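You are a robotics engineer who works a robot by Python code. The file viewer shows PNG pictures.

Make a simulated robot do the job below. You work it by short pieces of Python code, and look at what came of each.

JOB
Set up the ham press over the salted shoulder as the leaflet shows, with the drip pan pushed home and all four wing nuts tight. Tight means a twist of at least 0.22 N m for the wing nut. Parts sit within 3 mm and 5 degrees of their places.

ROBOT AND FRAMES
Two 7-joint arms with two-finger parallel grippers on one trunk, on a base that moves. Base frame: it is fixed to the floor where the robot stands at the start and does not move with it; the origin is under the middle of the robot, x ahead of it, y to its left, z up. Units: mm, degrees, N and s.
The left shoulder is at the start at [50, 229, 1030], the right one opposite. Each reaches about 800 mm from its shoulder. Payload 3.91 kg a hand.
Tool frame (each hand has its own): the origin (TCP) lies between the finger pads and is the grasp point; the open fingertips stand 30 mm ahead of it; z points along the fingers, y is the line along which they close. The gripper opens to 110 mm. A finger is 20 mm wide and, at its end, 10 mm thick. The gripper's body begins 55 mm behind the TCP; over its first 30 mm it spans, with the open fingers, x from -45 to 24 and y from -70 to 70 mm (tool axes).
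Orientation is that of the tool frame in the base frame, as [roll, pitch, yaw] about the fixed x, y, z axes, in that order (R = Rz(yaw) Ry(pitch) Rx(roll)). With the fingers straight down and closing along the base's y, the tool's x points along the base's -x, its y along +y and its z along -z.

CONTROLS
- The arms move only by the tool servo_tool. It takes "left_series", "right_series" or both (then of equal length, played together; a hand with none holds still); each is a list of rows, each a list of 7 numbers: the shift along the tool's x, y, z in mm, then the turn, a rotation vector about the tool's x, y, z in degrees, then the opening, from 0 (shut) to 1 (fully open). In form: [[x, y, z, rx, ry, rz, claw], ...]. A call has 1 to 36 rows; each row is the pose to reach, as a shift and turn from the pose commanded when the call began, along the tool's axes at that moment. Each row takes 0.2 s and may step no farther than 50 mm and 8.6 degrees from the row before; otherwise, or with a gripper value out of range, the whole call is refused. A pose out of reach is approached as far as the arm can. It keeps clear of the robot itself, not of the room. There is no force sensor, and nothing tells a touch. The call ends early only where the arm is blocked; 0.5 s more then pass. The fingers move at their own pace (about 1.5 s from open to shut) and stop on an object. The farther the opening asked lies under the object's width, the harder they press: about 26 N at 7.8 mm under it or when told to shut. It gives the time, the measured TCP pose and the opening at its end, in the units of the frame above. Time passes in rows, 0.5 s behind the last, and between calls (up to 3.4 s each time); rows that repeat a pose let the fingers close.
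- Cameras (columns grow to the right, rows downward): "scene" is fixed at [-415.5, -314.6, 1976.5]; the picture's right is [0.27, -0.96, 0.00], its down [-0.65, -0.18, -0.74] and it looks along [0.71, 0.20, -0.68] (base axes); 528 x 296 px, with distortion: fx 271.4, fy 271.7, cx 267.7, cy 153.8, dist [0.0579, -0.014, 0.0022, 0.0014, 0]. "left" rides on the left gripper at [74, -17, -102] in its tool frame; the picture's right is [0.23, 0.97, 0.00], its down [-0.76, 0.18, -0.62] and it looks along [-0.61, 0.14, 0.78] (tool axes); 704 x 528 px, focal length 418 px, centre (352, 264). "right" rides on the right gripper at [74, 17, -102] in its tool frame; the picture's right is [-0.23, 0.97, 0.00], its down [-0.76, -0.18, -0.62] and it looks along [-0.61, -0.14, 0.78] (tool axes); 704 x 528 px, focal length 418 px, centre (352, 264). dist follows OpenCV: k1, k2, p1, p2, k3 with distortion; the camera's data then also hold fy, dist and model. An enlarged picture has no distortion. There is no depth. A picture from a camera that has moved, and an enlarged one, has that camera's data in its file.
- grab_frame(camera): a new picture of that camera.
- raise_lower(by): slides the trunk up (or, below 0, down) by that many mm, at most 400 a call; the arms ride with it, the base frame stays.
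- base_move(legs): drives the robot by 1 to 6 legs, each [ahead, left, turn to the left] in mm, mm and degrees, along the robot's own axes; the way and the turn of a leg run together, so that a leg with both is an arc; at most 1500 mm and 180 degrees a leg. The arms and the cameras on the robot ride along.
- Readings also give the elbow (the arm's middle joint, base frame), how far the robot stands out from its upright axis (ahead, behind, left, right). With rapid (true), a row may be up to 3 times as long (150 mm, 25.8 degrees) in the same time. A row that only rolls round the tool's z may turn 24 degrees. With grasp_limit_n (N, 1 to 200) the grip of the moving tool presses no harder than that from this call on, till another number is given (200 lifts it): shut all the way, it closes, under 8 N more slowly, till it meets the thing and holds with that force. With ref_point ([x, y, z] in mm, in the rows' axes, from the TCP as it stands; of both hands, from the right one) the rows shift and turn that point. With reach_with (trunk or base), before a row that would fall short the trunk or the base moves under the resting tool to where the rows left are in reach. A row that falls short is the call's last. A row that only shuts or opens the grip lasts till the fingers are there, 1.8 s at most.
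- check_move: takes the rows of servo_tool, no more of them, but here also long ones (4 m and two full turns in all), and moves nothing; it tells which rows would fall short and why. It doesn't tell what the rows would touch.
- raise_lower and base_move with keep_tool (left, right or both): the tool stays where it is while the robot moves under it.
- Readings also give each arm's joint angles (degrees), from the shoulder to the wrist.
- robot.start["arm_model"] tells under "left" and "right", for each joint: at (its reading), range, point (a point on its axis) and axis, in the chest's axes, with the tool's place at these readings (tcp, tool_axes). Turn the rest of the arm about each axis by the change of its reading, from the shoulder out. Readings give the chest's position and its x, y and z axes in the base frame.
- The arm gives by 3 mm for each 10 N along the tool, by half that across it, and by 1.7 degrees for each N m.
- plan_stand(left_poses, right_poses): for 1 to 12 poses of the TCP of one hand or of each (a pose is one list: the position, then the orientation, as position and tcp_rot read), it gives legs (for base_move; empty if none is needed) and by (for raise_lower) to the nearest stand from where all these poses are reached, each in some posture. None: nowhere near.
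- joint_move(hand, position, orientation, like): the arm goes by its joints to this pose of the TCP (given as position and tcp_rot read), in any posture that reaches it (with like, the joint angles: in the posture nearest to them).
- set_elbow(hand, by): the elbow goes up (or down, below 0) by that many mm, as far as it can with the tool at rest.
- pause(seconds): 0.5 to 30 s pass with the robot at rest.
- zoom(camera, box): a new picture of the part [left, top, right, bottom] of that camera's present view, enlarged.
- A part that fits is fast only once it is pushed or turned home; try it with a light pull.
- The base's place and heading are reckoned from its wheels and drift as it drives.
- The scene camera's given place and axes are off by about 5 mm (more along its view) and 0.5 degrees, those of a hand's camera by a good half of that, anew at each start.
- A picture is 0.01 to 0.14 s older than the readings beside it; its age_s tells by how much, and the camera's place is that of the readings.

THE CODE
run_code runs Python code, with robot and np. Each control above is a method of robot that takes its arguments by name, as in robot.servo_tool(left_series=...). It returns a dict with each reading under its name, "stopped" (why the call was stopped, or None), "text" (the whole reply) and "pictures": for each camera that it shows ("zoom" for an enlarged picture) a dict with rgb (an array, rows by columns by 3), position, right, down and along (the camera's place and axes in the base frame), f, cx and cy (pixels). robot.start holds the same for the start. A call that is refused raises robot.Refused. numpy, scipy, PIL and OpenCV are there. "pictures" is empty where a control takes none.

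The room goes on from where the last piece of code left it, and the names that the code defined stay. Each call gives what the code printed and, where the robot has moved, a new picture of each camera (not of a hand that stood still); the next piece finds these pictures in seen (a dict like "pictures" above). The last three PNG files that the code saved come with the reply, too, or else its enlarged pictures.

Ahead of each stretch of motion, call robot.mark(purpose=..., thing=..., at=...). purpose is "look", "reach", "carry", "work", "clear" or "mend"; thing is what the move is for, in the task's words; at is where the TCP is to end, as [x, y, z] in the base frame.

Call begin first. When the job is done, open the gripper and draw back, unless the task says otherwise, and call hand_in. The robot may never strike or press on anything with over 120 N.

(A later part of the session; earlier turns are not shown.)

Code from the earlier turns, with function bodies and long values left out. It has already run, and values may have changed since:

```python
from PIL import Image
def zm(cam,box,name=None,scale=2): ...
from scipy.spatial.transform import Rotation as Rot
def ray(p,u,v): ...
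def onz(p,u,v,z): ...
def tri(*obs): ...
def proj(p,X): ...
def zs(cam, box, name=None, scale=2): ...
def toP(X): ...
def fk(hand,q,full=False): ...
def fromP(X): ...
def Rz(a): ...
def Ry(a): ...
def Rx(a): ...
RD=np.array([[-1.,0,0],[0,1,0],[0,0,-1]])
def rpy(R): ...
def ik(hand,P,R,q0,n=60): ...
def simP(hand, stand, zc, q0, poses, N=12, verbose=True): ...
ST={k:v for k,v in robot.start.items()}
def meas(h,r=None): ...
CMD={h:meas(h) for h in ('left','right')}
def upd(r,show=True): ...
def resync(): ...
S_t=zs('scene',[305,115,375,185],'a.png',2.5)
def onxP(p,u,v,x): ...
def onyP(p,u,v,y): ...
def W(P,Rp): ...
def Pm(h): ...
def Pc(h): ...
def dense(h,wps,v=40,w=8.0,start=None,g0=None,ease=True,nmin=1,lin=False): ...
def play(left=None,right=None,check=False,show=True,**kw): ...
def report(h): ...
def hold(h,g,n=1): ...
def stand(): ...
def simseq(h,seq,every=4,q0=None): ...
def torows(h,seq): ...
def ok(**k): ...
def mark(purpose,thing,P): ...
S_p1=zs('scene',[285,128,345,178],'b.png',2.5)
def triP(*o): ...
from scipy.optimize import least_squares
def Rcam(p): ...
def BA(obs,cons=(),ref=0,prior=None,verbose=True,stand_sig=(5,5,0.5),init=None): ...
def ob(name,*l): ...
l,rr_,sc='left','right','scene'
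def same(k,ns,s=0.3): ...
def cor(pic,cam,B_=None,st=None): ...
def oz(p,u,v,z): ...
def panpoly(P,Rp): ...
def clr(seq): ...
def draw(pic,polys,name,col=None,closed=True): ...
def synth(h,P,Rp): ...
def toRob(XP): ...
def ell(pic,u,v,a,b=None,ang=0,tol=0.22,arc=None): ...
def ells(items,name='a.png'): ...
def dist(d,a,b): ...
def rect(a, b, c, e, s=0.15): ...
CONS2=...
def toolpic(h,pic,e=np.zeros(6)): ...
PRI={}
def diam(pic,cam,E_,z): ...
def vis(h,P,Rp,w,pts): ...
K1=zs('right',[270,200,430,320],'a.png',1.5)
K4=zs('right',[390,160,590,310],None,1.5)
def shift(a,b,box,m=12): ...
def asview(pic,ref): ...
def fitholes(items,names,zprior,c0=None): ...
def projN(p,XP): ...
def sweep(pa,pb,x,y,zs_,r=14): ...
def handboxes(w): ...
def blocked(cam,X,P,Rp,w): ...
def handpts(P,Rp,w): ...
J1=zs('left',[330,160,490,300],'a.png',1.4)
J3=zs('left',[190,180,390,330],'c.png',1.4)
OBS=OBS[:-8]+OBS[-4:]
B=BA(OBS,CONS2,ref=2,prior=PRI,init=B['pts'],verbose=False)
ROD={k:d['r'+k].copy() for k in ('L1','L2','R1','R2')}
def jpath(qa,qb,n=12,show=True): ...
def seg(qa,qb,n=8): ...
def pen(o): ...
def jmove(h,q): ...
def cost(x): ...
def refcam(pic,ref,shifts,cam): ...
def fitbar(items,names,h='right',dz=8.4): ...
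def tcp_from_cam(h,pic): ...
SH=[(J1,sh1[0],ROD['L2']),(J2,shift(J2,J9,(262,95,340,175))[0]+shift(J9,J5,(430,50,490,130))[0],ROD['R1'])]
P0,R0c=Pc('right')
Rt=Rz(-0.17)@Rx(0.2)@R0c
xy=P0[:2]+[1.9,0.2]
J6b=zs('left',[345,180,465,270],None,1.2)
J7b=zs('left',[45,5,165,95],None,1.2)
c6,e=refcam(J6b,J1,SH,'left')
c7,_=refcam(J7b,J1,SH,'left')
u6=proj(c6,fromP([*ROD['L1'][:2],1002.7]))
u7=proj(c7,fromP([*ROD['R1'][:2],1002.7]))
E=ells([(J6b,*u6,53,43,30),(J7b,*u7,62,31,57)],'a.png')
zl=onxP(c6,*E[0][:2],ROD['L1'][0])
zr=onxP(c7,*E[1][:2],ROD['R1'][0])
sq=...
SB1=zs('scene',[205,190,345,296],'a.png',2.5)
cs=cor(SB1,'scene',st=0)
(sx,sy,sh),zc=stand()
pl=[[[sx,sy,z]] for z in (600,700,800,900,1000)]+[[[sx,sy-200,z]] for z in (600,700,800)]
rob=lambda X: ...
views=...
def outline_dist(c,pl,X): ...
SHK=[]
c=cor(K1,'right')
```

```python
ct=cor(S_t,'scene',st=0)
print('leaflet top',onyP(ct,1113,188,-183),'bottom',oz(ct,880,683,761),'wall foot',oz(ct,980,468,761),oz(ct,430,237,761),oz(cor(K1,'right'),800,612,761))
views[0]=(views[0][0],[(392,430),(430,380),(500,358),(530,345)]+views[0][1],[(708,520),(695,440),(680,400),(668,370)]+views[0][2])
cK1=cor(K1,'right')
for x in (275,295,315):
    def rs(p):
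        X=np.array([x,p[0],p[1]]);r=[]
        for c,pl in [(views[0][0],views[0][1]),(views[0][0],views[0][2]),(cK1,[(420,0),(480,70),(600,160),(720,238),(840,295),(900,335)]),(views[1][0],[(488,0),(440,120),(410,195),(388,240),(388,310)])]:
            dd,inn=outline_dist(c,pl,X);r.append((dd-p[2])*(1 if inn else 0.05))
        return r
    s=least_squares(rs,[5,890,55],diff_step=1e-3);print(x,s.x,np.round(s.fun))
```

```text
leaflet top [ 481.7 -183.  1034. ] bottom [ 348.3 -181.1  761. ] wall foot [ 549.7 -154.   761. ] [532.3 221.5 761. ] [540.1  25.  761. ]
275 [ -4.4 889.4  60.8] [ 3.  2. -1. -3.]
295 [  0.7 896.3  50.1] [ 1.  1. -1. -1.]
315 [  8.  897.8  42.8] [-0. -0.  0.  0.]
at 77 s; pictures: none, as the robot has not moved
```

```python
SPH=[[255,-4,880,75],[275,-4,889,62],[295,1,896,51],[315,8,900,43],[325,12,908,38]]+SHK+[[455,66,978,24],[475,80,985,27],[492,95,990,27]]
SPH=np.array(SPH,float)
BOX=[([0,-165,700],[331,167,819]),([113,-163,926],[289,167,943]),([124,-163,943],[161,167,968]),([240,-163,943],[277,167,968]),([556,-700,0],[700,700,2000]),([-50,-620,700],[545,548,761]),([-300,577,0],[700,900,2000]),([-900,-900,0],[700,-645,2000])]
for k in ROD: BOX.append(([ROD[k][0]-6,ROD[k][1]-6,819],[ROD[k][0]+6,ROD[k][1]+6,986]))
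def sdf(Q):
    dd=(np.linalg.norm(Q[:,None]-SPH[None,:,:3],axis=2)-SPH[:,3]).min(1)
    for lo_,hi_ in BOX:
        a=np.maximum(np.array(lo_)-Q,Q-np.array(hi_));dd=np.minimum(dd,np.linalg.norm(np.maximum(a,0),axis=1)+np.minimum(a.max(1),0))
    n=np.array([-273,0,134.])/304.1;t=np.array([134,0,273.])/304.1;q=Q-[348,-182,761]
    a=np.c_[q@n,q[:,1],q@t-304];dd=np.minimum(dd,np.linalg.norm(np.maximum(a,0),axis=1)+np.minimum(a.max(1),0))
    return dd
def boxpts(lo,hi,st=14):
    ax=[np.linspace(a,b,max(2,int(np.ceil((b-a)/st))+1)) for a,b in zip(lo,hi)];g=np.stack(np.meshgrid(*ax),-1).reshape(-1,3)
    return g[((g==np.array(lo))|(g==np.array(hi))).any(1)]
def cyl(r,z0,z1): return np.array([[r*np.cos(a),r*np.sin(a),z] for a in np.linspace(0,2*np.pi,16,endpoint=False) for z in np.linspace(z0,z1,8)])
HB={h:np.concatenate([boxpts([-26,-64,-108],[25,64,-55]),boxpts([-46,-24,-108],[-25,24,-55]),cyl(45,-150,-108),cyl(56,-225,-150),boxpts([58,s*17-19,-135],[98,s*17+19,-92]),boxpts([30,s*8-12,-160],[70,s*8+12,-118])]) for h,s in (('left',-1),('right',1))}
def handclr(h,P,Rp): return sdf(P+HB[h]@Rp.T).min()
def armclr(h,q,C,hd=0):
    p,R,pts,_=fk(h,q,True);pts=pts@Rz(hd).T+C
    return min(sdf(np.linspace(pts[5],pts[3],16)).min()-45,sdf(np.linspace(pts[3],pts[1],12)).min()-60)
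def gpose(X,yw,tilt,zt):
    """tips' low corner over X at height zt; hand leans by tilt towards tool +x (tilt>0) or -x"""
    Rp=Rz(yw)@RD@Ry(-tilt);off=6*np.sign(tilt)*min(1,abs(tilt)/12)
    P=np.array([X[0],X[1],0.])-Rp@np.array([off,0,30]);low=min((Rp@np.array([s*10,0,30]))[2] for s in (-1,1));P[2]=zt-low
    return P,Rp
ITEMS={'wR':('right',[481.5,-96],766),'wS':('right',[405,-25],773),'nR1':('right',[442,-83],767),'nR2':('right',[443,-18],767),'wL':('left',[479,144],766),'wL2':('left',[485,84],766),'nL1':('left',[426,136],767),'nL2':('left',[455,65],767)}
for n,(h,X,zt) in ITEMS.items():
    print(n)
    for yw in range(-180,180,30):
        cl=[handclr(h,*gpose(X,yw,t,zt)) for t in (0,8,15,22,30)];cl2=[handclr(h,*gpose(X,yw,-t,zt)) for t in (8,15,22,30)]
        if max(cl+cl2)>10: print('   yaw',yw,np.round(cl),'neg',np.round(cl2))
```

```text
wR
   yaw -180 [-24. -42. -57. -71. -72.] neg [-10.   6.  22.  22.]
   yaw -90 [ 10.  10.  10.   2. -12.] neg [ -1. -23. -44. -61.]
   yaw -60 [  6.  10.  15.   2. -15.] neg [ -1. -19. -37. -56.]
   yaw -30 [18. 22. 18.  8. -5.] neg [ -8. -32. -56. -72.]
   yaw 0 [18. 22. 22. 20. 12.] neg [-12. -40. -67. -71.]
   yaw 30 [ 18.  11.   4.  -4. -12.] neg [ -8. -32. -56. -72.]
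   yaw 90 [-12. -30. -46. -61. -76.] neg [  2.  10.   2. -12.]
   yaw 150 [-11. -27. -40. -56. -72.] neg [ 1. 14. 19. -5.]
wS
   yaw 120 [-17.   6.  21.  12.  -1.] neg [-23. -24. -36. -33.]
   yaw 150 [-15.   0.  16.  21.  -4.] neg [-25. -30. -38. -43.]
nR1
   yaw -180 [ 16.  -2. -18. -33. -57.] neg [30. 31. 20. -3.]
   yaw -150 [ 11.  -5. -18. -31. -44.] neg [23. 16.  8.  4.]
   yaw -120 [ 34.  25.  17.   3. -11.] neg [24.  9. -1. -9.]
   yaw -90 [ 26.  22.   6. -16. -15.] neg [ 18.  -6. -22. -39.]
   yaw -60 [  8.   1.  -5. -19. -20.] neg [ 18.  -7. -30. -52.]
   yaw -30 [  4.  -7. -20. -27. -36.] neg [ 19.   8. -16. -41.]
   yaw 0 [ 18.   7.  -4. -16. -23.] neg [ 27.  -0. -28. -57.]
   yaw 30 [31. 24. 17.  9.  4.] neg [ 32.   8. -16. -41.]
   yaw 60 [20. 14.  9. -1. -9.] neg [ 29.  21.   3. -11.]
   yaw 90 [  1. -17. -28. -39. -48.] neg [ 15.   6. -16. -15.]
   yaw 150 [ 19.  10.  -1. -16. -41.] neg [ 26.  14.  -3. -24.]
nR2
   yaw -120 [ -6. -14. -22. -13. -16.] neg [ 5. 10. 13. 16.]
   yaw -90 [-10. -12. -18. -19. -17.] neg [ 4. -0. 14. -3.]
   yaw 60 [-6.  5. 10. 13. 14.] neg [-14. -22. -13. -16.]
   yaw 90 [-10.  11.  25.  17.  -3.] neg [-12. -18. -19. -17.]
   yaw 120 [-8. 12. 28. 13. -2.] neg [-15. -18. -25. -24.]
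wL
   yaw -180 [-21. -39. -55. -70. -72.] neg [-17.  -2.  13.  27.]
   yaw -90 [-18.  -3.  13.  13.  13.] neg [-20. -16. -11. -17.]
   yaw -60 [-18.  -3.  17.  23.  29.] neg [-13. -16. -23. -38.]
   yaw -30 [-22.  -9.  11.  34.  20.] neg [-23. -29. -53. -71.]
   yaw 0 [-18. -17.  -2.  13.  11.] neg [-19. -37. -65. -72.]
   yaw 90 [-18. -20. -16. -11. -17.] neg [-3.  5.  7. 13.]
   yaw 120 [-18. -13. -20. -28. -38.] neg [-3.  6.  9. 24.]
   yaw 150 [-26. -42. -55. -68. -72.] neg [-14.  -1.  15.  25.]
wL2
   yaw -60 [-18. -14. -16.  -7.  19.] neg [-15. -16. -29. -44.]
nL1
   yaw -180 [ -7. -23. -24. -17. -41.] neg [ 10.  21.  12. -12.]
   yaw -120 [-8.  0. 14. 28. 15.] neg [-15. -18. -16. -24.]
   yaw -90 [-7. 11. 31. 41. 41.] neg [-19. -19. -24. -17.]
   yaw -60 [-4. 18. 33. 26. 17.] neg [-22. -13. -16. -20.]
   yaw -30 [-8. 17. 23. 23.  2.] neg [-20. -10. -15. -25.]
   yaw 0 [ -7.  10.  21.   8. -12.] neg [-23. -24. -17. -41.]
   yaw 60 [ -8. -15. -18. -19. -24.] neg [-5.  0.  8. 15.]
   yaw 90 [ -7. -19. -19. -24. -17.] neg [ 1.  3.  8. 25.]
   yaw 120 [ -4. -22. -13. -16. -20.] neg [ 6.  6. 18. 17.]
   yaw 150 [ -8. -20. -10. -15. -28.] neg [ 9. 13. 22.  2.]
nL2
   yaw -60 [-15. -22. -21.  -8.  18.] neg [-17. -22. -18. -14.]
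at 77 s; pictures: none, as the robot has not moved
```

```python
GP={'wR':(0,12),'wS':(120,15),'nR1':(20,5),'nR2':(105,15),'wL':(-40,22),'wL2':(-65,30),'nL1':(-60,15),'nL2':(-65,30)}
def ikpath(h,q,C,poses,N=8):
    p,R=fk(h,q);q=np.array(q,float)
    for P,Rp in poses:
        rv=Rot.from_matrix(Rp@R.T).as_rotvec()
        for s in np.linspace(0,1,N+1)[1:]: q,e,ea,el=ik(h,p+(P-C-p)*s,Rot.from_rotvec(rv*s).as_matrix()@R,q)
        p,R=P-C,Rp
    return q,e,ea,el+C
for X,Z in [(-140,1120),(-140,1160),(-115,1120),(-115,1160),(-115,1200),(-95,1180)]:
    C=np.array([X,9,Z]);out=[]
    for n,(yw,t) in GP.items():
        h,XY,zt=ITEMS[n];P,Rp=gpose(XY,yw,t,zt);q0=[120,17,-92,96,-61,93,-11]
        if h=='right': via=[(np.array([330,-100,1060.]),Rz(-90)@RD)]+([(np.array([350,-100,1000.]),Rz(-180)@RD)] if yw>60 else [])
        else: via=[(np.array([300,180,1060.]),Rz(30)@RD)]
        q,e,ea,el=ikpath(h,q0,C,via+[(P,Rp)])
        out.append('%s e%.0f/%.0f J4 %d J7 %d c%d'%(n,e,ea,q[3],q[6],armclr(h,q,C)))
    print(X,Z,' | '.join(out))
```

```text
-140 1120 wR e0/0 J4 53 J7 -135 c33 | wS e0/0 J4 55 J7 98 c37 | nR1 e0/0 J4 59 J7 -153 c34 | nR2 e0/0 J4 42 J7 105 c30 | wL e50/8 J4 68 J7 -172 c77 | wL2 e237/36 J4 81 J7 -172 c87 | nL1 e201/29 J4 87 J7 -172 c91 | nL2 e231/32 J4 83 J7 -172 c118
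-140 1160 wR e0/0 J4 47 J7 -137 c35 | wS e0/0 J4 50 J7 95 c39 | nR1 e0/0 J4 54 J7 -155 c38 | nR2 e0/0 J4 34 J7 102 c31 | wL e80/11 J4 64 J7 -172 c89 | wL2 e188/31 J4 74 J7 -172 c103 | nL1 e200/28 J4 82 J7 -172 c111 | nL2 e134/24 J4 75 J7 -172 c92
-115 1120 wR e0/0 J4 63 J7 -128 c29 | wS e0/0 J4 65 J7 103 c48 | nR1 e0/0 J4 68 J7 -147 c42 | nR2 e0/0 J4 54 J7 112 c47 | wL e13/2 J4 75 J7 -172 c57 | wL2 e207/31 J4 84 J7 -172 c90 | nL1 e141/23 J4 89 J7 -172 c80 | nL2 e133/22 J4 84 J7 -172 c95
-115 1160 wR e0/0 J4 58 J7 -129 c31 | wS e0/0 J4 61 J7 101 c48 | nR1 e0/0 J4 64 J7 -148 c44 | nR2 e0/0 J4 49 J7 109 c49 | wL e26/4 J4 70 J7 -172 c62 | wL2 e168/27 J4 76 J7 -172 c89 | nL1 e169/24 J4 86 J7 -172 c117 | nL2 e143/22 J4 80 J7 -172 c94
-115 1200 wR e0/0 J4 52 J7 -131 c34 | wS e0/0 J4 54 J7 98 c48 | nR1 e0/0 J4 58 J7 -151 c46 | nR2 e0/0 J4 41 J7 105 c49 | wL e44/6 J4 65 J7 -172 c69 | wL2 e123/24 J4 72 J7 -172 c83 | nL1 e106/18 J4 80 J7 -172 c100 | nL2 e128/20 J4 74 J7 -172 c80
-95 1180 wR e0/0 J4 63 J7 -124 c30 | wS e0/0 J4 65 J7 105 c48 | nR1 e0/0 J4 68 J7 -144 c42 | nR2 e0/0 J4 54 J7 113 c46 | wL e0/0 J4 74 J7 -170 c50 | wL2 e53/15 J4 77 J7 -172 c44 | nL1 e132/18 J4 86 J7 -172 c106 | nL2 e140/20 J4 81 J7 -172 c87
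at 77 s; pictures: none, as the robot has not moved
```

```python
P0,R0c=Pc('right')
s0=[(fromP(P0+[0,0,1]),CMD['right'][1],0.40)]
sq=dense('right',[([143,0,1020],R0c,0.40),([150,-70,1046],Rz(-48)@RD,0.42)],v=22,w=7.5,start=s0[-1][:2],g0=0.4)
if ok(right=s0+sq):
    mark('clear','bar',[150,-70,1046])
    r=play(right=s0+sq)
    mark('reach','washer',[260,-70,1156])
    r=robot.raise_lower(by=110);upd(r,False);print(r['stopped'],ST['chest position'],ST['stands out'])
    _=zs('scene',[205,150,385,296],'a.png',2.5)
```

```text
11 rows: every row is in reach
right P [ 149.7  -71.2 1046.2] rpyP [ -0.1  -0.1 -47.8] grip 46.5 q [118.  28. -85.  99. -62. 103. -57.] elbP [  61. -347. 1158.] cmd-meas [ 0.3  1.2 -0.2] [ 0.1 -0.  -0.2] chest z 1024.3
None [303.8, -144.2, 1133.9] [449.0, 295.0, 514.0, 414.0]
at 82 s; pictures: scene, right, left, a.png
```

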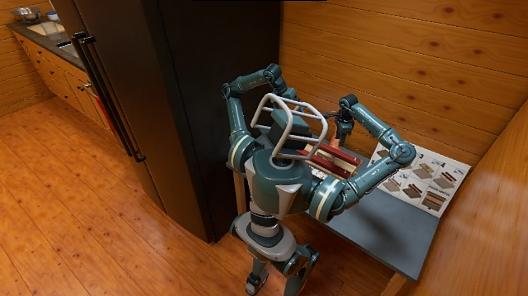

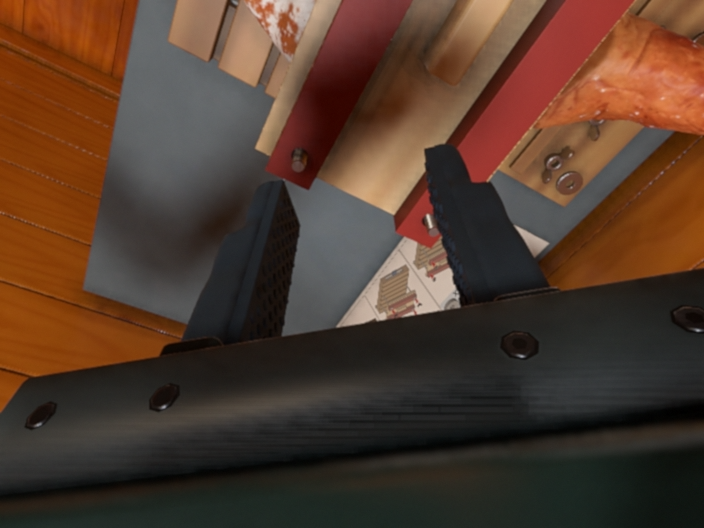

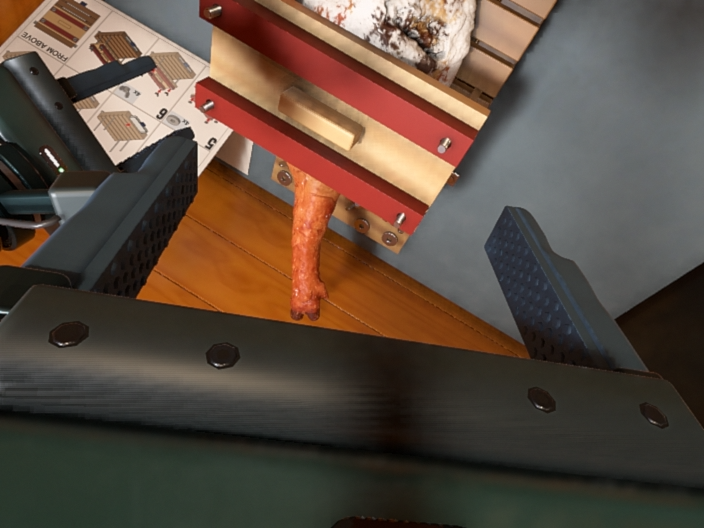

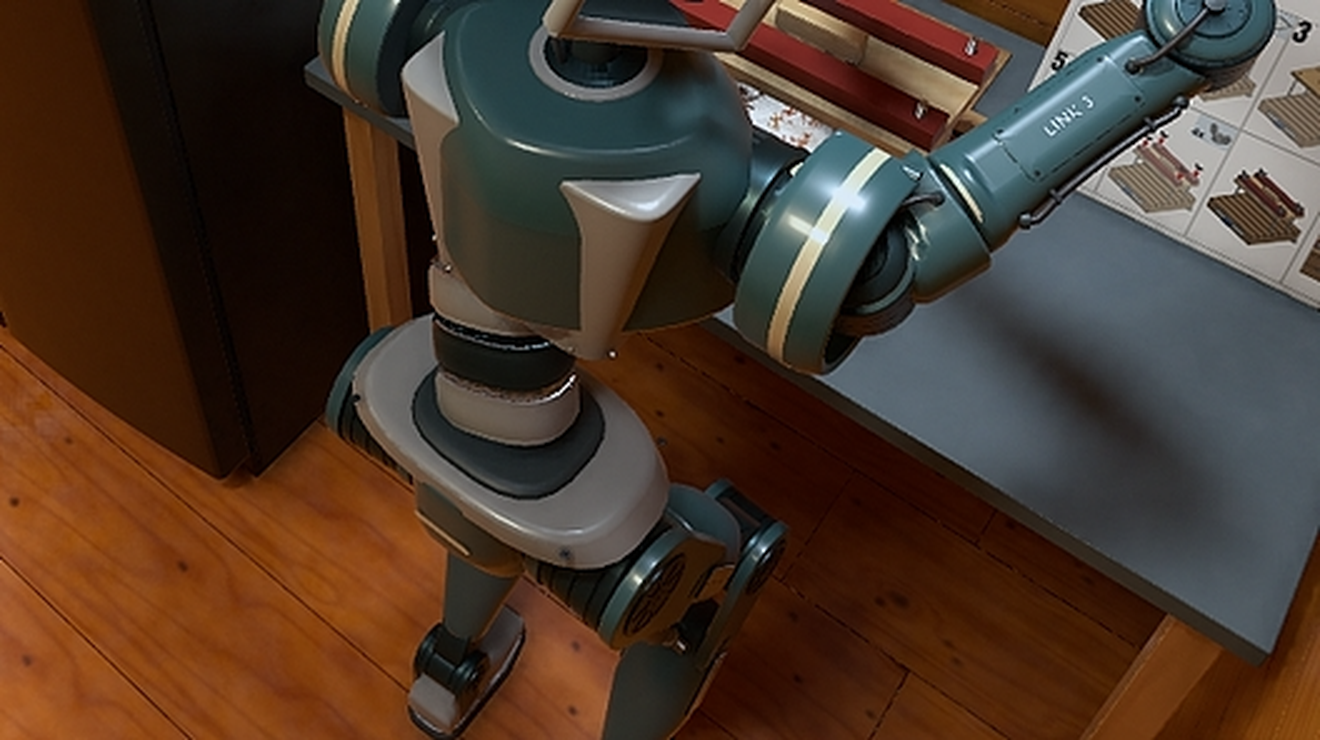

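```python
resync()
U1=zs('left',[260,150,480,330],'a.png',1.5)
U2=zs('right',[490,60,704,220],'b.png',1.5)
U2f=seen['right'];U1f=seen['left']
r=robot.base_move(legs=[[108,0,0]]);upd(r,False);print(r['stopped']);resync();print(stand());report('left');report('right')
```

```text
stopped in leg 1: the robot was blocked (the scanner: something stands in the base's way); the commanded pose is now the measured one
((np.float64(-165.78661731482708), np.float64(9.880885095247294), np.float64(0.12581411290361544)), np.float64(1133.6))
left P [  92.7  140.5 1289.8] rpyP [-23.3  -8.9  10.4] grip 108.3 q [131.  47. -64. 113. -45. 100. -85.] elbP [  45.  457. 1289.] cmd-meas [0. 0. 0.] [0. 0. 0.] chest z 1133.6
right P [ 225.1  -69.1 1157.6] rpyP [ -0.1  -0.1 -47.8] grip 46.5 q [118.  28. -85.  98. -62. 103. -57.] elbP [ 137. -344. 1270.] cmd-meas [0. 0. 0.] [0. 0. 0.] chest z 1133.6
at 86 s; pictures: scene, right, left, a.png, b.png
```

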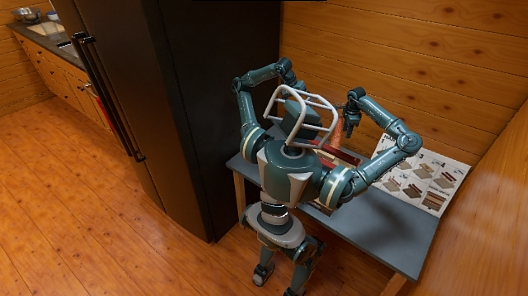

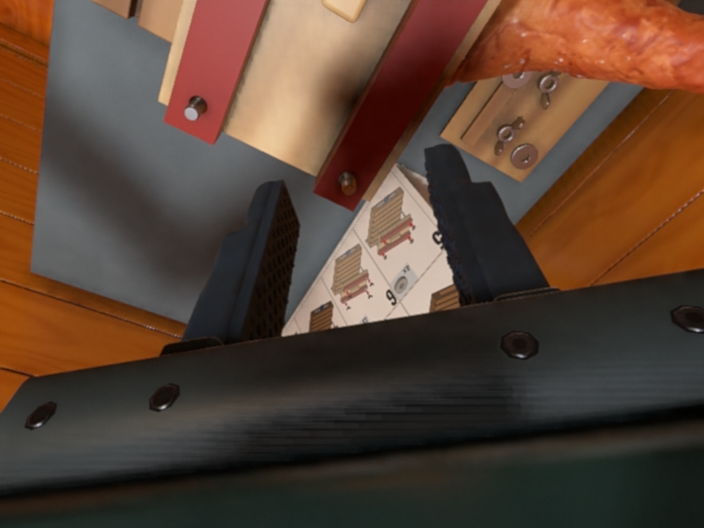

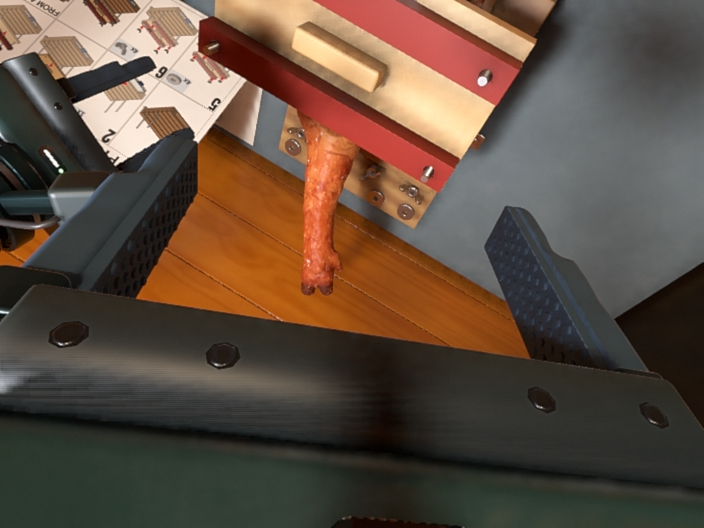

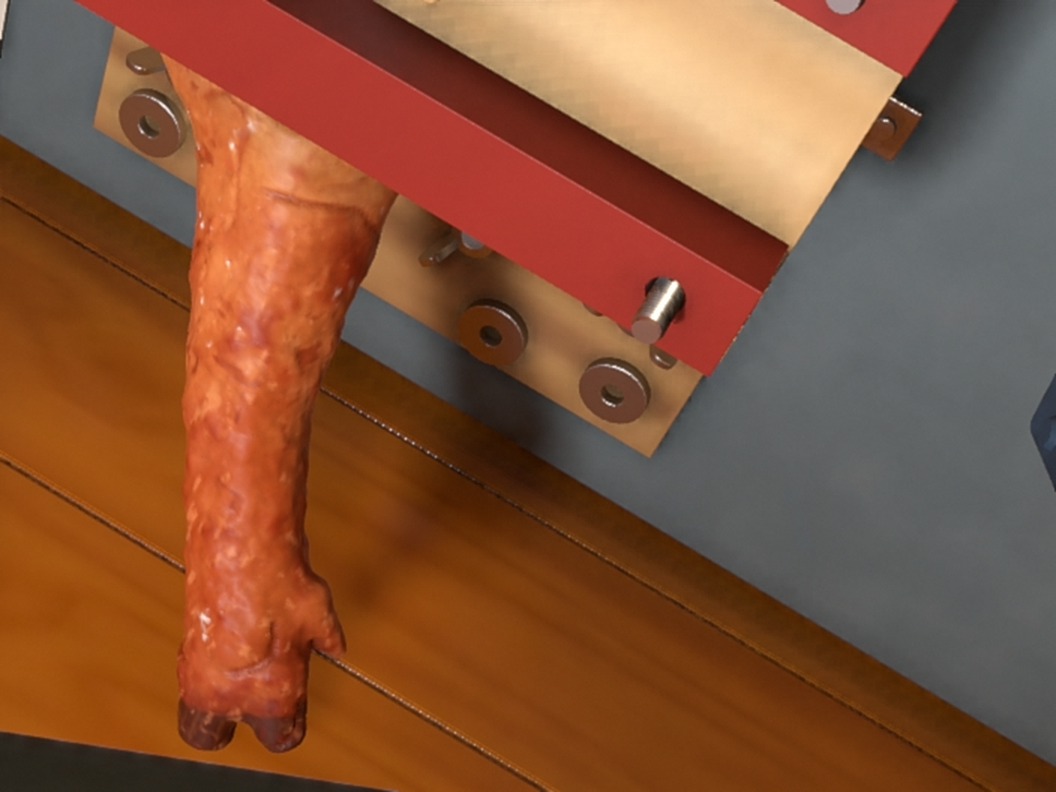

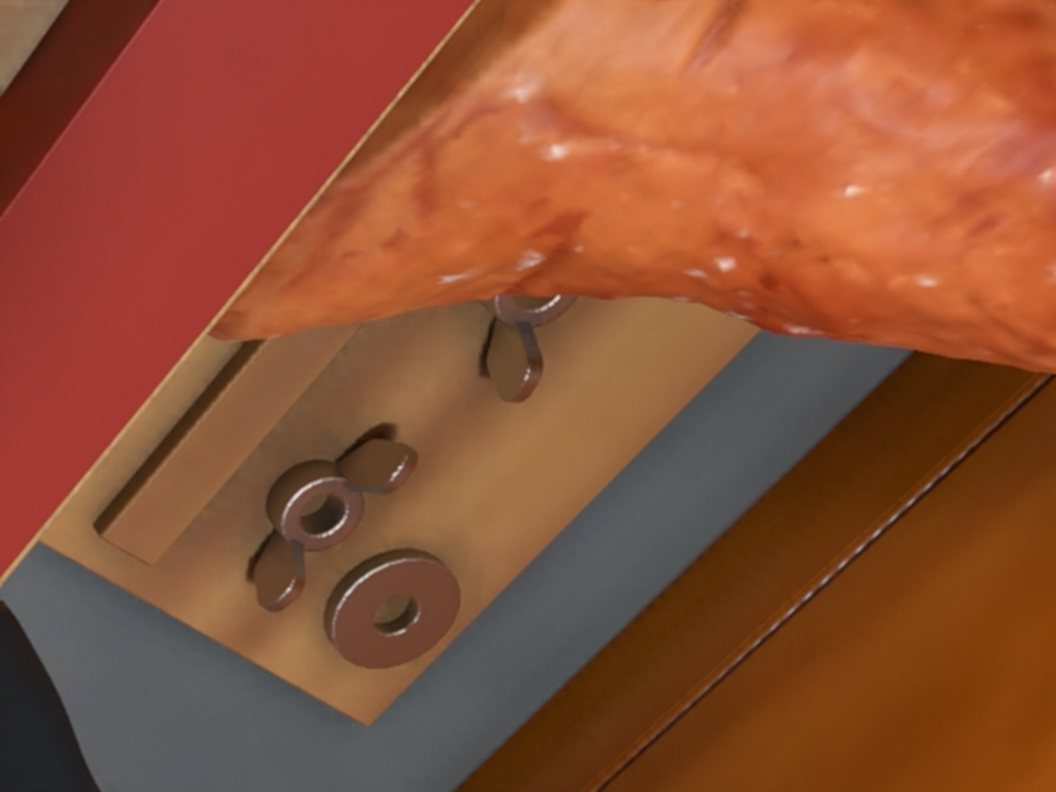

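```python
V1=zs('left',[335,140,455,230],'a.png',1.5)
V2=zs('right',[440,55,600,175],'b.png',1.5)
V3=zs('left',[400,50,560,190],'c.png',1.5)
V4=zs('left',[180,20,340,170],None,1.5)
V5=zs('right',[160,75,380,215],None,1.5)
V6=zs('left',[260,170,420,300],None,1.5)
V1f=seen['left'];V2f=seen['right']
```

```text
at 86 s; pictures: a.png, b.png, c.png
```

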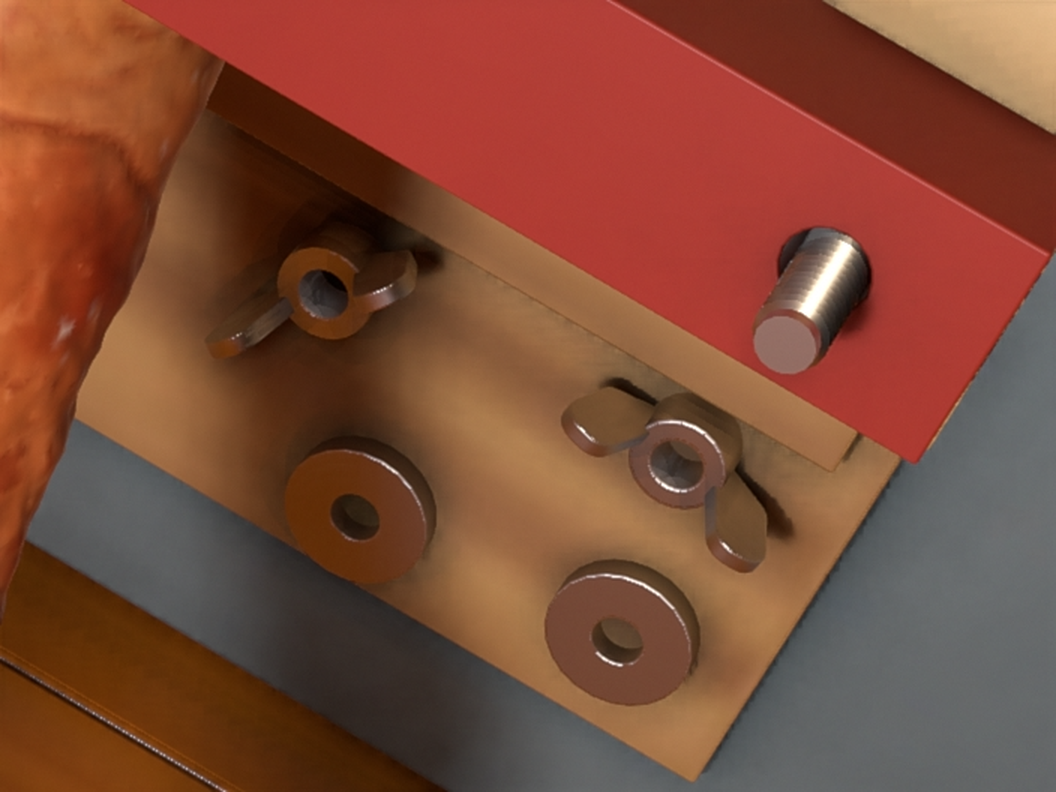

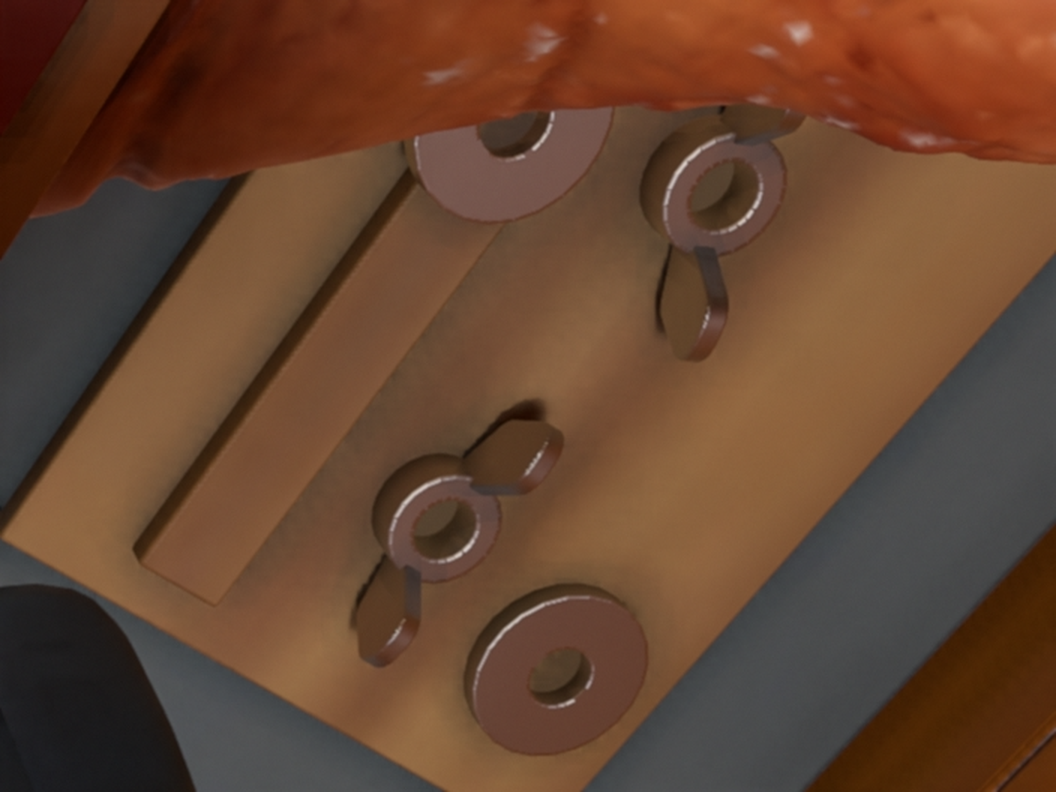

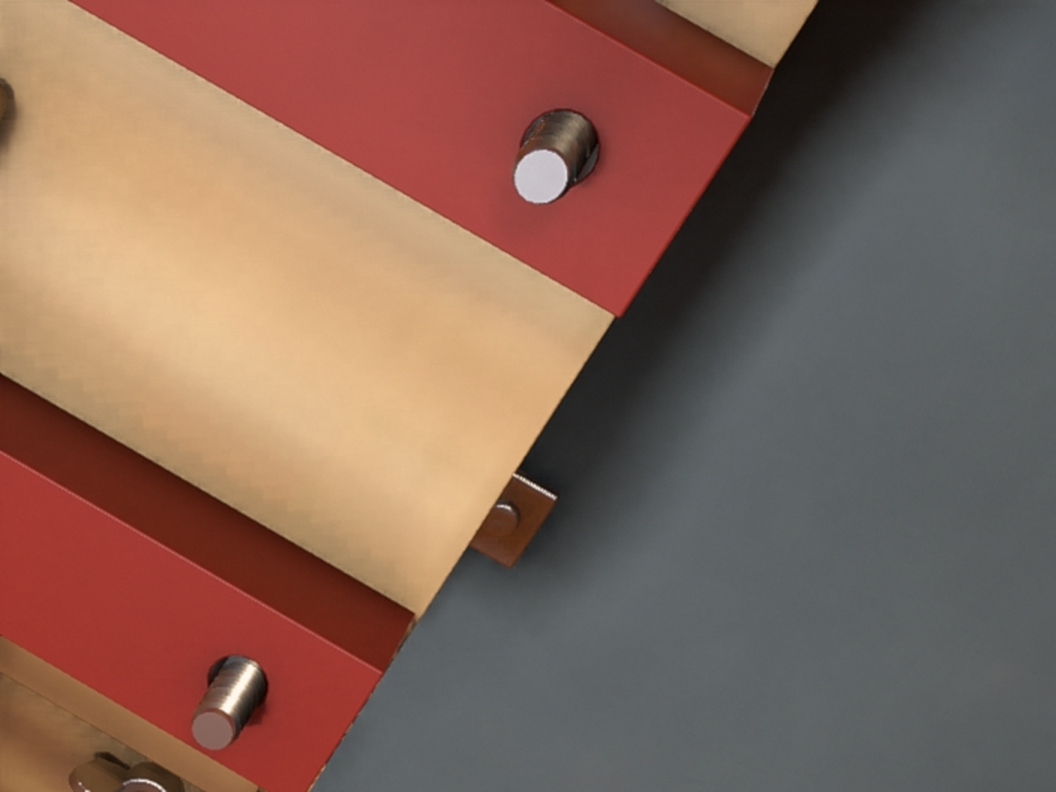

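```python
for n,p in (('a.png',V4),('b.png',V5),('c.png',V6)): Image.fromarray(p['rgb']).save(n)
```

```text
at 86 s; pictures: a.png, b.png, c.png
```

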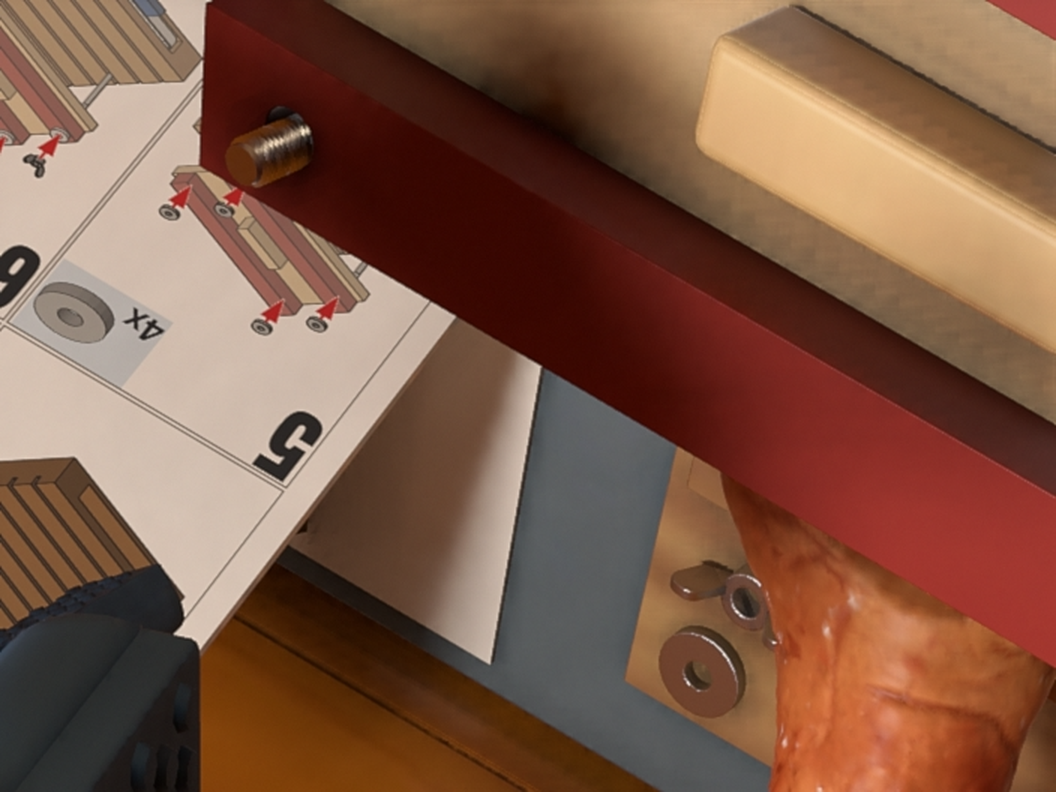

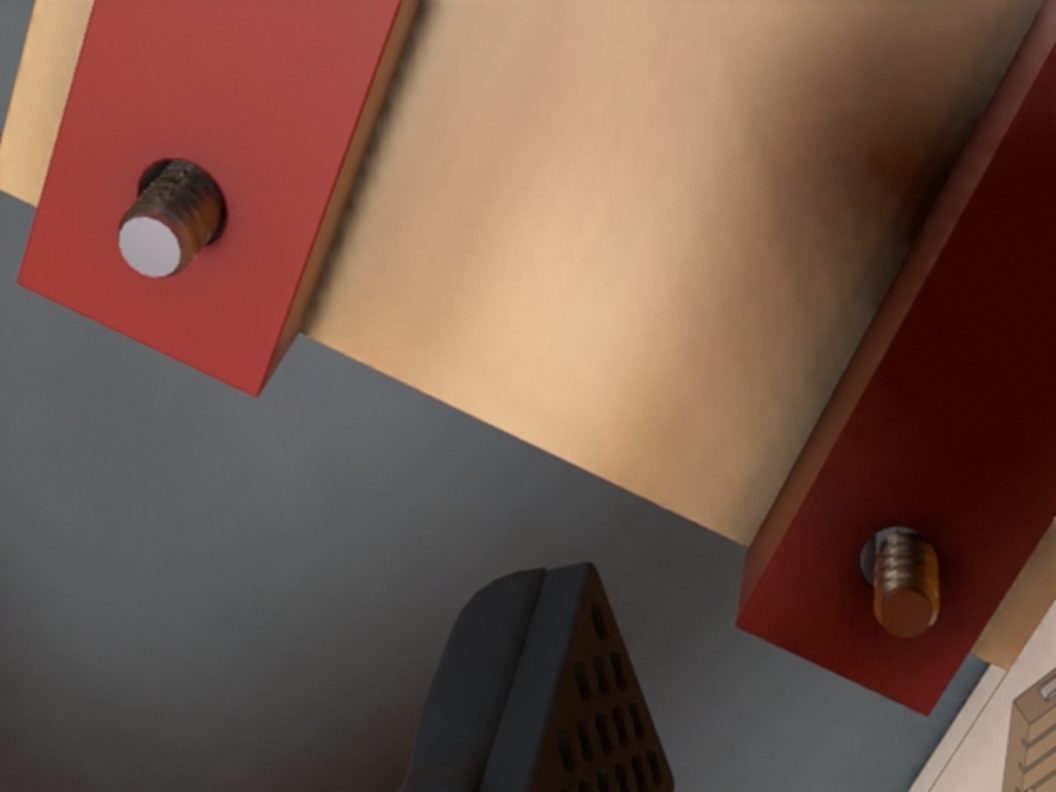

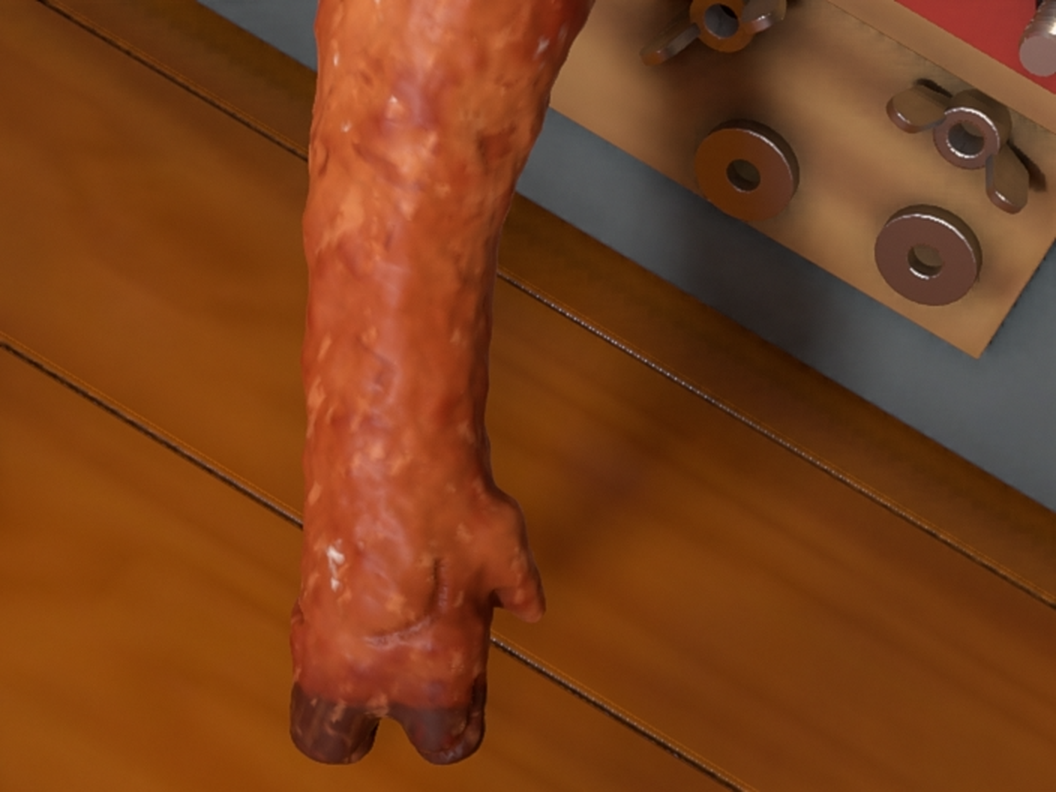

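```python
ob('rL2',(V1,l,3,787.5,344.5,1.5),(V3,l,3,212.5,730,1),(U1,l,2,647,331,1));ob('rL1',(V3,l,3,541,177,1))
ob('rR2',(V4,l,3,242,164,1.5),(V5,rr_,3,907,613,1.5));ob('rR1',(V5,rr_,3,149.5,246.5,1))
ob('wR',(V2,rr_,3,561,676,2),(U2,rr_,2,397,615,1.5),(V4,l,3,698,675,1.5),(U1,l,2,149,127,1.5))
ob('wL2',(V1,l,3,355,517,2),(U1,l,2,490,337,1.5));ob('wL',(V1,l,3,617,641,2),(U1,l,2,612,394,1.5),(S_p1,sc,0,788,244,1.5))
ob('wS',(V2,rr_,3,514,126,3),(K1,rr_,2,630,332,1.5))
ob('nR1',(V2,rr_,3,444,529,2),(U2,rr_,2,323,514,1.5),(K1,rr_,2,445,552,1.5),(V4,l,3,745,601,2));ob('nR2',(V2,rr_,3,726,195,2),(K1,rr_,2,669,440,1.5))
ob('nL1',(V1,l,3,677,464,2),(S_p1,sc,0,747,297,1.5));ob('nL2',(V1,l,3,324,293,2))
ob('trayBL',(V1,l,3,697,781,2),(U1,l,2,651,458,2));ob('trayBR',(V4,l,3,626,680,2),(U2,rr_,2,371,726,2),(U1,l,2,95,125,2))
ob('toeR',(V6,l,3,330,748,8),(U1,l,2,205,738,6),(S_t,sc,0,680,14,5));ob('toeL',(V6,l,3,447,748,8),(U1,l,2,281,740,6),(S_t,sc,0,624,18,5));ob('dew',(V6,l,3,528,605,8),(U1,l,2,333,642,6),(S_t,sc,0,594,95,6))
CONS3=CONS2+[same(2,['wR','wL','wL2'],.15),same(2,['nR1','nR2','nL1','nL2'],.15),same(2,['trayBL','trayBR'],.3)]
B=BA(OBS,CONS3,ref=3,prior=PRI,init={**B['pts'],'nL2':[440,65,778]},verbose=False);d=B['pts']
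for k in ('rL1','rL2','rR1','rR2','wR','wS','wL','wL2','nR1','nR2','nL1','nL2','trayBL','trayBR','toeR','toeL','dew','FLb','FLt'): print(k,d[k])
print({k:v.round(2).tolist() for k,v in B['C'].items()},B['S'])
ROD={k:d['r'+k].copy() for k in ('L1','L2','R1','R2')}
c1_,c2_=cor(V1,'left'),cor(V2,'right');zw=d['wR'][2];zn=d['nR1'][2]
print('washer dia',diam(V2,'right',ell(V2,561,676,92,72,-35,tol=.08),zw),'hole',diam(V2,'right',ell(V2,561,676,35,28,-35,tol=.12),zw),'hub',diam(V2,'right',ell(V2,726,195,68,54,-45,tol=.08),zn),'nut hole',diam(V2,'right',ell(V2,726,195,41,32,-45,tol=.1),zn))
for n,c,a,b in (('nR1',c2_,(548,450),(392,650)),('nL1',c1_,(575,432),(742,562)),('nL2',c1_,(218,345),(405,282))):
    for z in (785,790,795):
        A_,B_=oz(c,*a,z),oz(c,*b,z);print(n,z,((A_+B_)/2-d[n])[:2],np.linalg.norm(A_-B_).round(1),np.degrees(np.arctan2(*(A_-B_)[1::-1])).round(1))
print('nR2 wing',oz(c2_,705,345,790)-d['nR2'],oz(cor(K1,'right',st=2),750,405,790)-d['nR2'])
```

```text
rL1 [141.5 143.6 985. ]
rL2 [257.3 144.5 985. ]
rR1 [ 143.4 -140.1  985.1]
rR2 [ 259.3 -139.3  985. ]
wR [482.2 -95.6 774.1]
wS [401.9 -26.6 783.7]
wL [476.6 145.3 774.1]
wL2 [484.4  85.1 774. ]
nR1 [440.4 -83.8 779.9]
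nR2 [442.2 -18.1 779.8]
nL1 [427.2 137.8 779.9]
nL2 [435.4  60.1 779.9]
trayBL [503.7 175.  767. ]
trayBR [ 506.5 -124.3  767. ]
toeR [ 519.8   82.1 1007.4]
toeL [ 500.7  107.7 1002.9]
dew [477.7 105.5 968.1]
FLb [  0.  165.3 761.5]
FLt [  0.1 164.7 819.5]
{'left': [-0.44, 0.08, -1.22, -0.25, -0.1, 0.3], 'right': [-2.43, 2.6, 5.08, 0.06, 0.12, 0.03], 'scene': [-2.2, 1.41, -1.17, -0.34, -0.01, -0.08]} {0: array([ 3.2, -1.6, -0. ]), 1: array([ 3.4, -1.7, -0.1]), 2: array([-0.2, -0. ,  0. ])}
washer dia (array([482. , -95.8]), np.float64(31.96791001759302)) hole (array([481.7, -95.8]), np.float64(11.421335590999629)) hub (array([441.9, -18.2]), np.float64(19.3225025391067)) nut hole (array([441.8, -18.4]), np.float64(11.358158261542934))
nR1 785 [ 4.  -0.4] 41.1 91.6
nR1 790 [1.3 0.4] 40.7 91.6
nR1 795 [-1.4  1.2] 40.2 91.6
nL1 785 [ 5.3 -0. ] 41.5 -98.5
nL1 790 [1.7 0.1] 41.1 -98.5
nL1 795 [-1.9  0.1] 40.8 -98.5
nL2 785 [ 2.4 -0. ] 45.9 -38.2
nL2 790 [-1.3  0.7] 45.5 -38.2
nL2 795 [-5.   1.4] 45.1 -38.2
nR2 wing [  9.4 -18.9  10.2] [-7.4 18.3 10.2]
at 86 s; pictures: none, as the robot has not moved
```

```python
SPH=np.array([[255,-4,880,75],[275,-4,889,62],[295,1,896,51],[315,8,900,43],[325,12,908,38]]+SHK+[[455,64,977,23],[475,76,985,25],[495,87,995,27],[515,80,1005,14],[497,104,1001,14],[475,101,968,13]],float)
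im=cor(V6,'left');polys=[]
cam=toP(im['position'])
for s_ in SPH[6:]:
    n=s_[:3]-cam;n/=np.linalg.norm(n);a=np.cross(n,[0,0,1]);a/=np.linalg.norm(a);b=np.cross(n,a);polys.append([s_[:3]+s_[3]*(np.cos(t)*a+np.sin(t)*b) for t in np.linspace(0,6.28,30)])
draw(im,polys,'a.png',col=(0,255,0))
im=cor(V2f,'right');polys=[];cam=toP(im['position'])
for s_ in SPH[1:]:
    n=s_[:3]-cam;n/=np.linalg.norm(n);a=np.cross(n,[0,0,1]);a/=np.linalg.norm(a);b=np.cross(n,a);polys.append([s_[:3]+s_[3]*(np.cos(t)*a+np.sin(t)*b) for t in np.linspace(0,6.28,30)])
draw(im,polys,'b.png',col=(0,255,0))
def gpose(X,yw,tilt,zt,side=0,off=None):
    Rp=Rz(yw)@RD@Rx(side)@Ry(-tilt);off=(6*np.sign(tilt)*min(1,abs(tilt)/12) if off is None else off)
    P=np.array([X[0],X[1],0.])-Rp@np.array([off,0,30]);low=min((Rp@np.array([s*10,t*10,30]))[2] for s in (-1,1) for t in (-1,1));P[2]=zt-low
    return P,Rp
(sx,sy,sh),zc=stand()
ITEMS={'wR':('right',768.5,None),'wS':('right',777.5,None),'wL':('left',768.5,None),'wL2':('left',768.5,None),'nR1':('right',769,91.6),'nR2':('right',769,114),'nL1':('left',769,81.5),'nL2':('left',769,142)}
for n,(h,zt,wd) in ITEMS.items():
    S_=np.array([sx+50,sy+(229 if h=='left' else -229),zc]);res=[]
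    for yw in np.arange(-180,180,7.5):
        if wd is not None and abs((yw-wd+90)%180-90)>16: continue
        for t in (-30,-24,-18,-12,-6,0,6,12,18,24,30,36):
            for sd in ((-8,0,8) if wd else (0,)):
                P,Rp=gpose(d[n],yw,t,zt,sd);reach=np.linalg.norm(P+Rp@[0,0,-190]-S_)
                if reach>597: continue
                c=handclr(h,P,Rp)
                if c>5: res.append((min(c,25)-0.25*abs(t)-0.4*abs(sd)-0.4*max(0,reach-575),yw,t,sd,round(c),round(reach)))
    print(n,[r_[1:] for r_ in np.round(sorted(res,reverse=True)[:7]).astype(int).tolist()])
```

```text
wR [[165, -24, 0, 26, 560], [0, 18, 0, 22, 571], [172, -24, 0, 24, 556], [172, -30, 0, 25, 540], [-180, -24, 0, 22, 552], [-180, -30, 0, 22, 536], [158, -24, 0, 21, 566]]
wS [[128, 18, 0, 24, 591], [120, 18, 0, 17, 584], [105, 18, 0, 14, 568], [120, 12, 0, 13, 577], [112, 18, 0, 14, 576], [128, 12, 0, 14, 582], [112, 12, 0, 11, 572]]
wL [[165, -24, 0, 26, 541], [-15, 24, 0, 26, 541], [-22, 24, 0, 27, 543], [-30, 24, 0, 31, 546], [-38, 24, 0, 36, 551], [-45, 24, 0, 38, 558], [-52, 24, 0, 32, 565]]
wL2 [[-52, 36, 0, 27, 558], [-60, 36, 0, 27, 570], [-45, 36, 0, 21, 547], [-68, 36, 0, 22, 583], [-30, 30, 0, 11, 546], [-38, 36, 0, 12, 539], [-38, 30, 0, 10, 552]]
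nR1 [[-98, -6, 0, 25, 584], [-90, -6, 0, 25, 586], [-98, 0, 0, 32, 590], [-98, -6, -8, 23, 556], [-90, 0, 0, 24, 590], [-82, -6, 0, 24, 589], [-98, 0, -8, 19, 563]]
nR2 [[120, 12, 8, 26, 591], [112, 12, 8, 22, 585], [105, 12, 8, 19, 580], [105, 18, 8, 16, 582], [128, 6, 8, 13, 589], [112, 18, 8, 15, 590], [120, 6, 8, 10, 586]]
nL1 [[-82, 18, 0, 36, 557], [-90, 18, 0, 34, 565], [-98, 18, 0, 32, 573], [-90, 6, -8, 25, 539], [-98, 6, -8, 24, 541], [-82, 24, 0, 36, 556], [-90, 24, 0, 43, 566]]
nL2 [[-52, 30, 8, 17, 542], [-52, 30, 0, 10, 525], [-45, 30, 8, 13, 531], [-38, 30, 8, 7, 522], [-52, 24, 8, 5, 555], [-45, 24, 8, 5, 545]]
at 86 s; pictures: a.png, b.png
```

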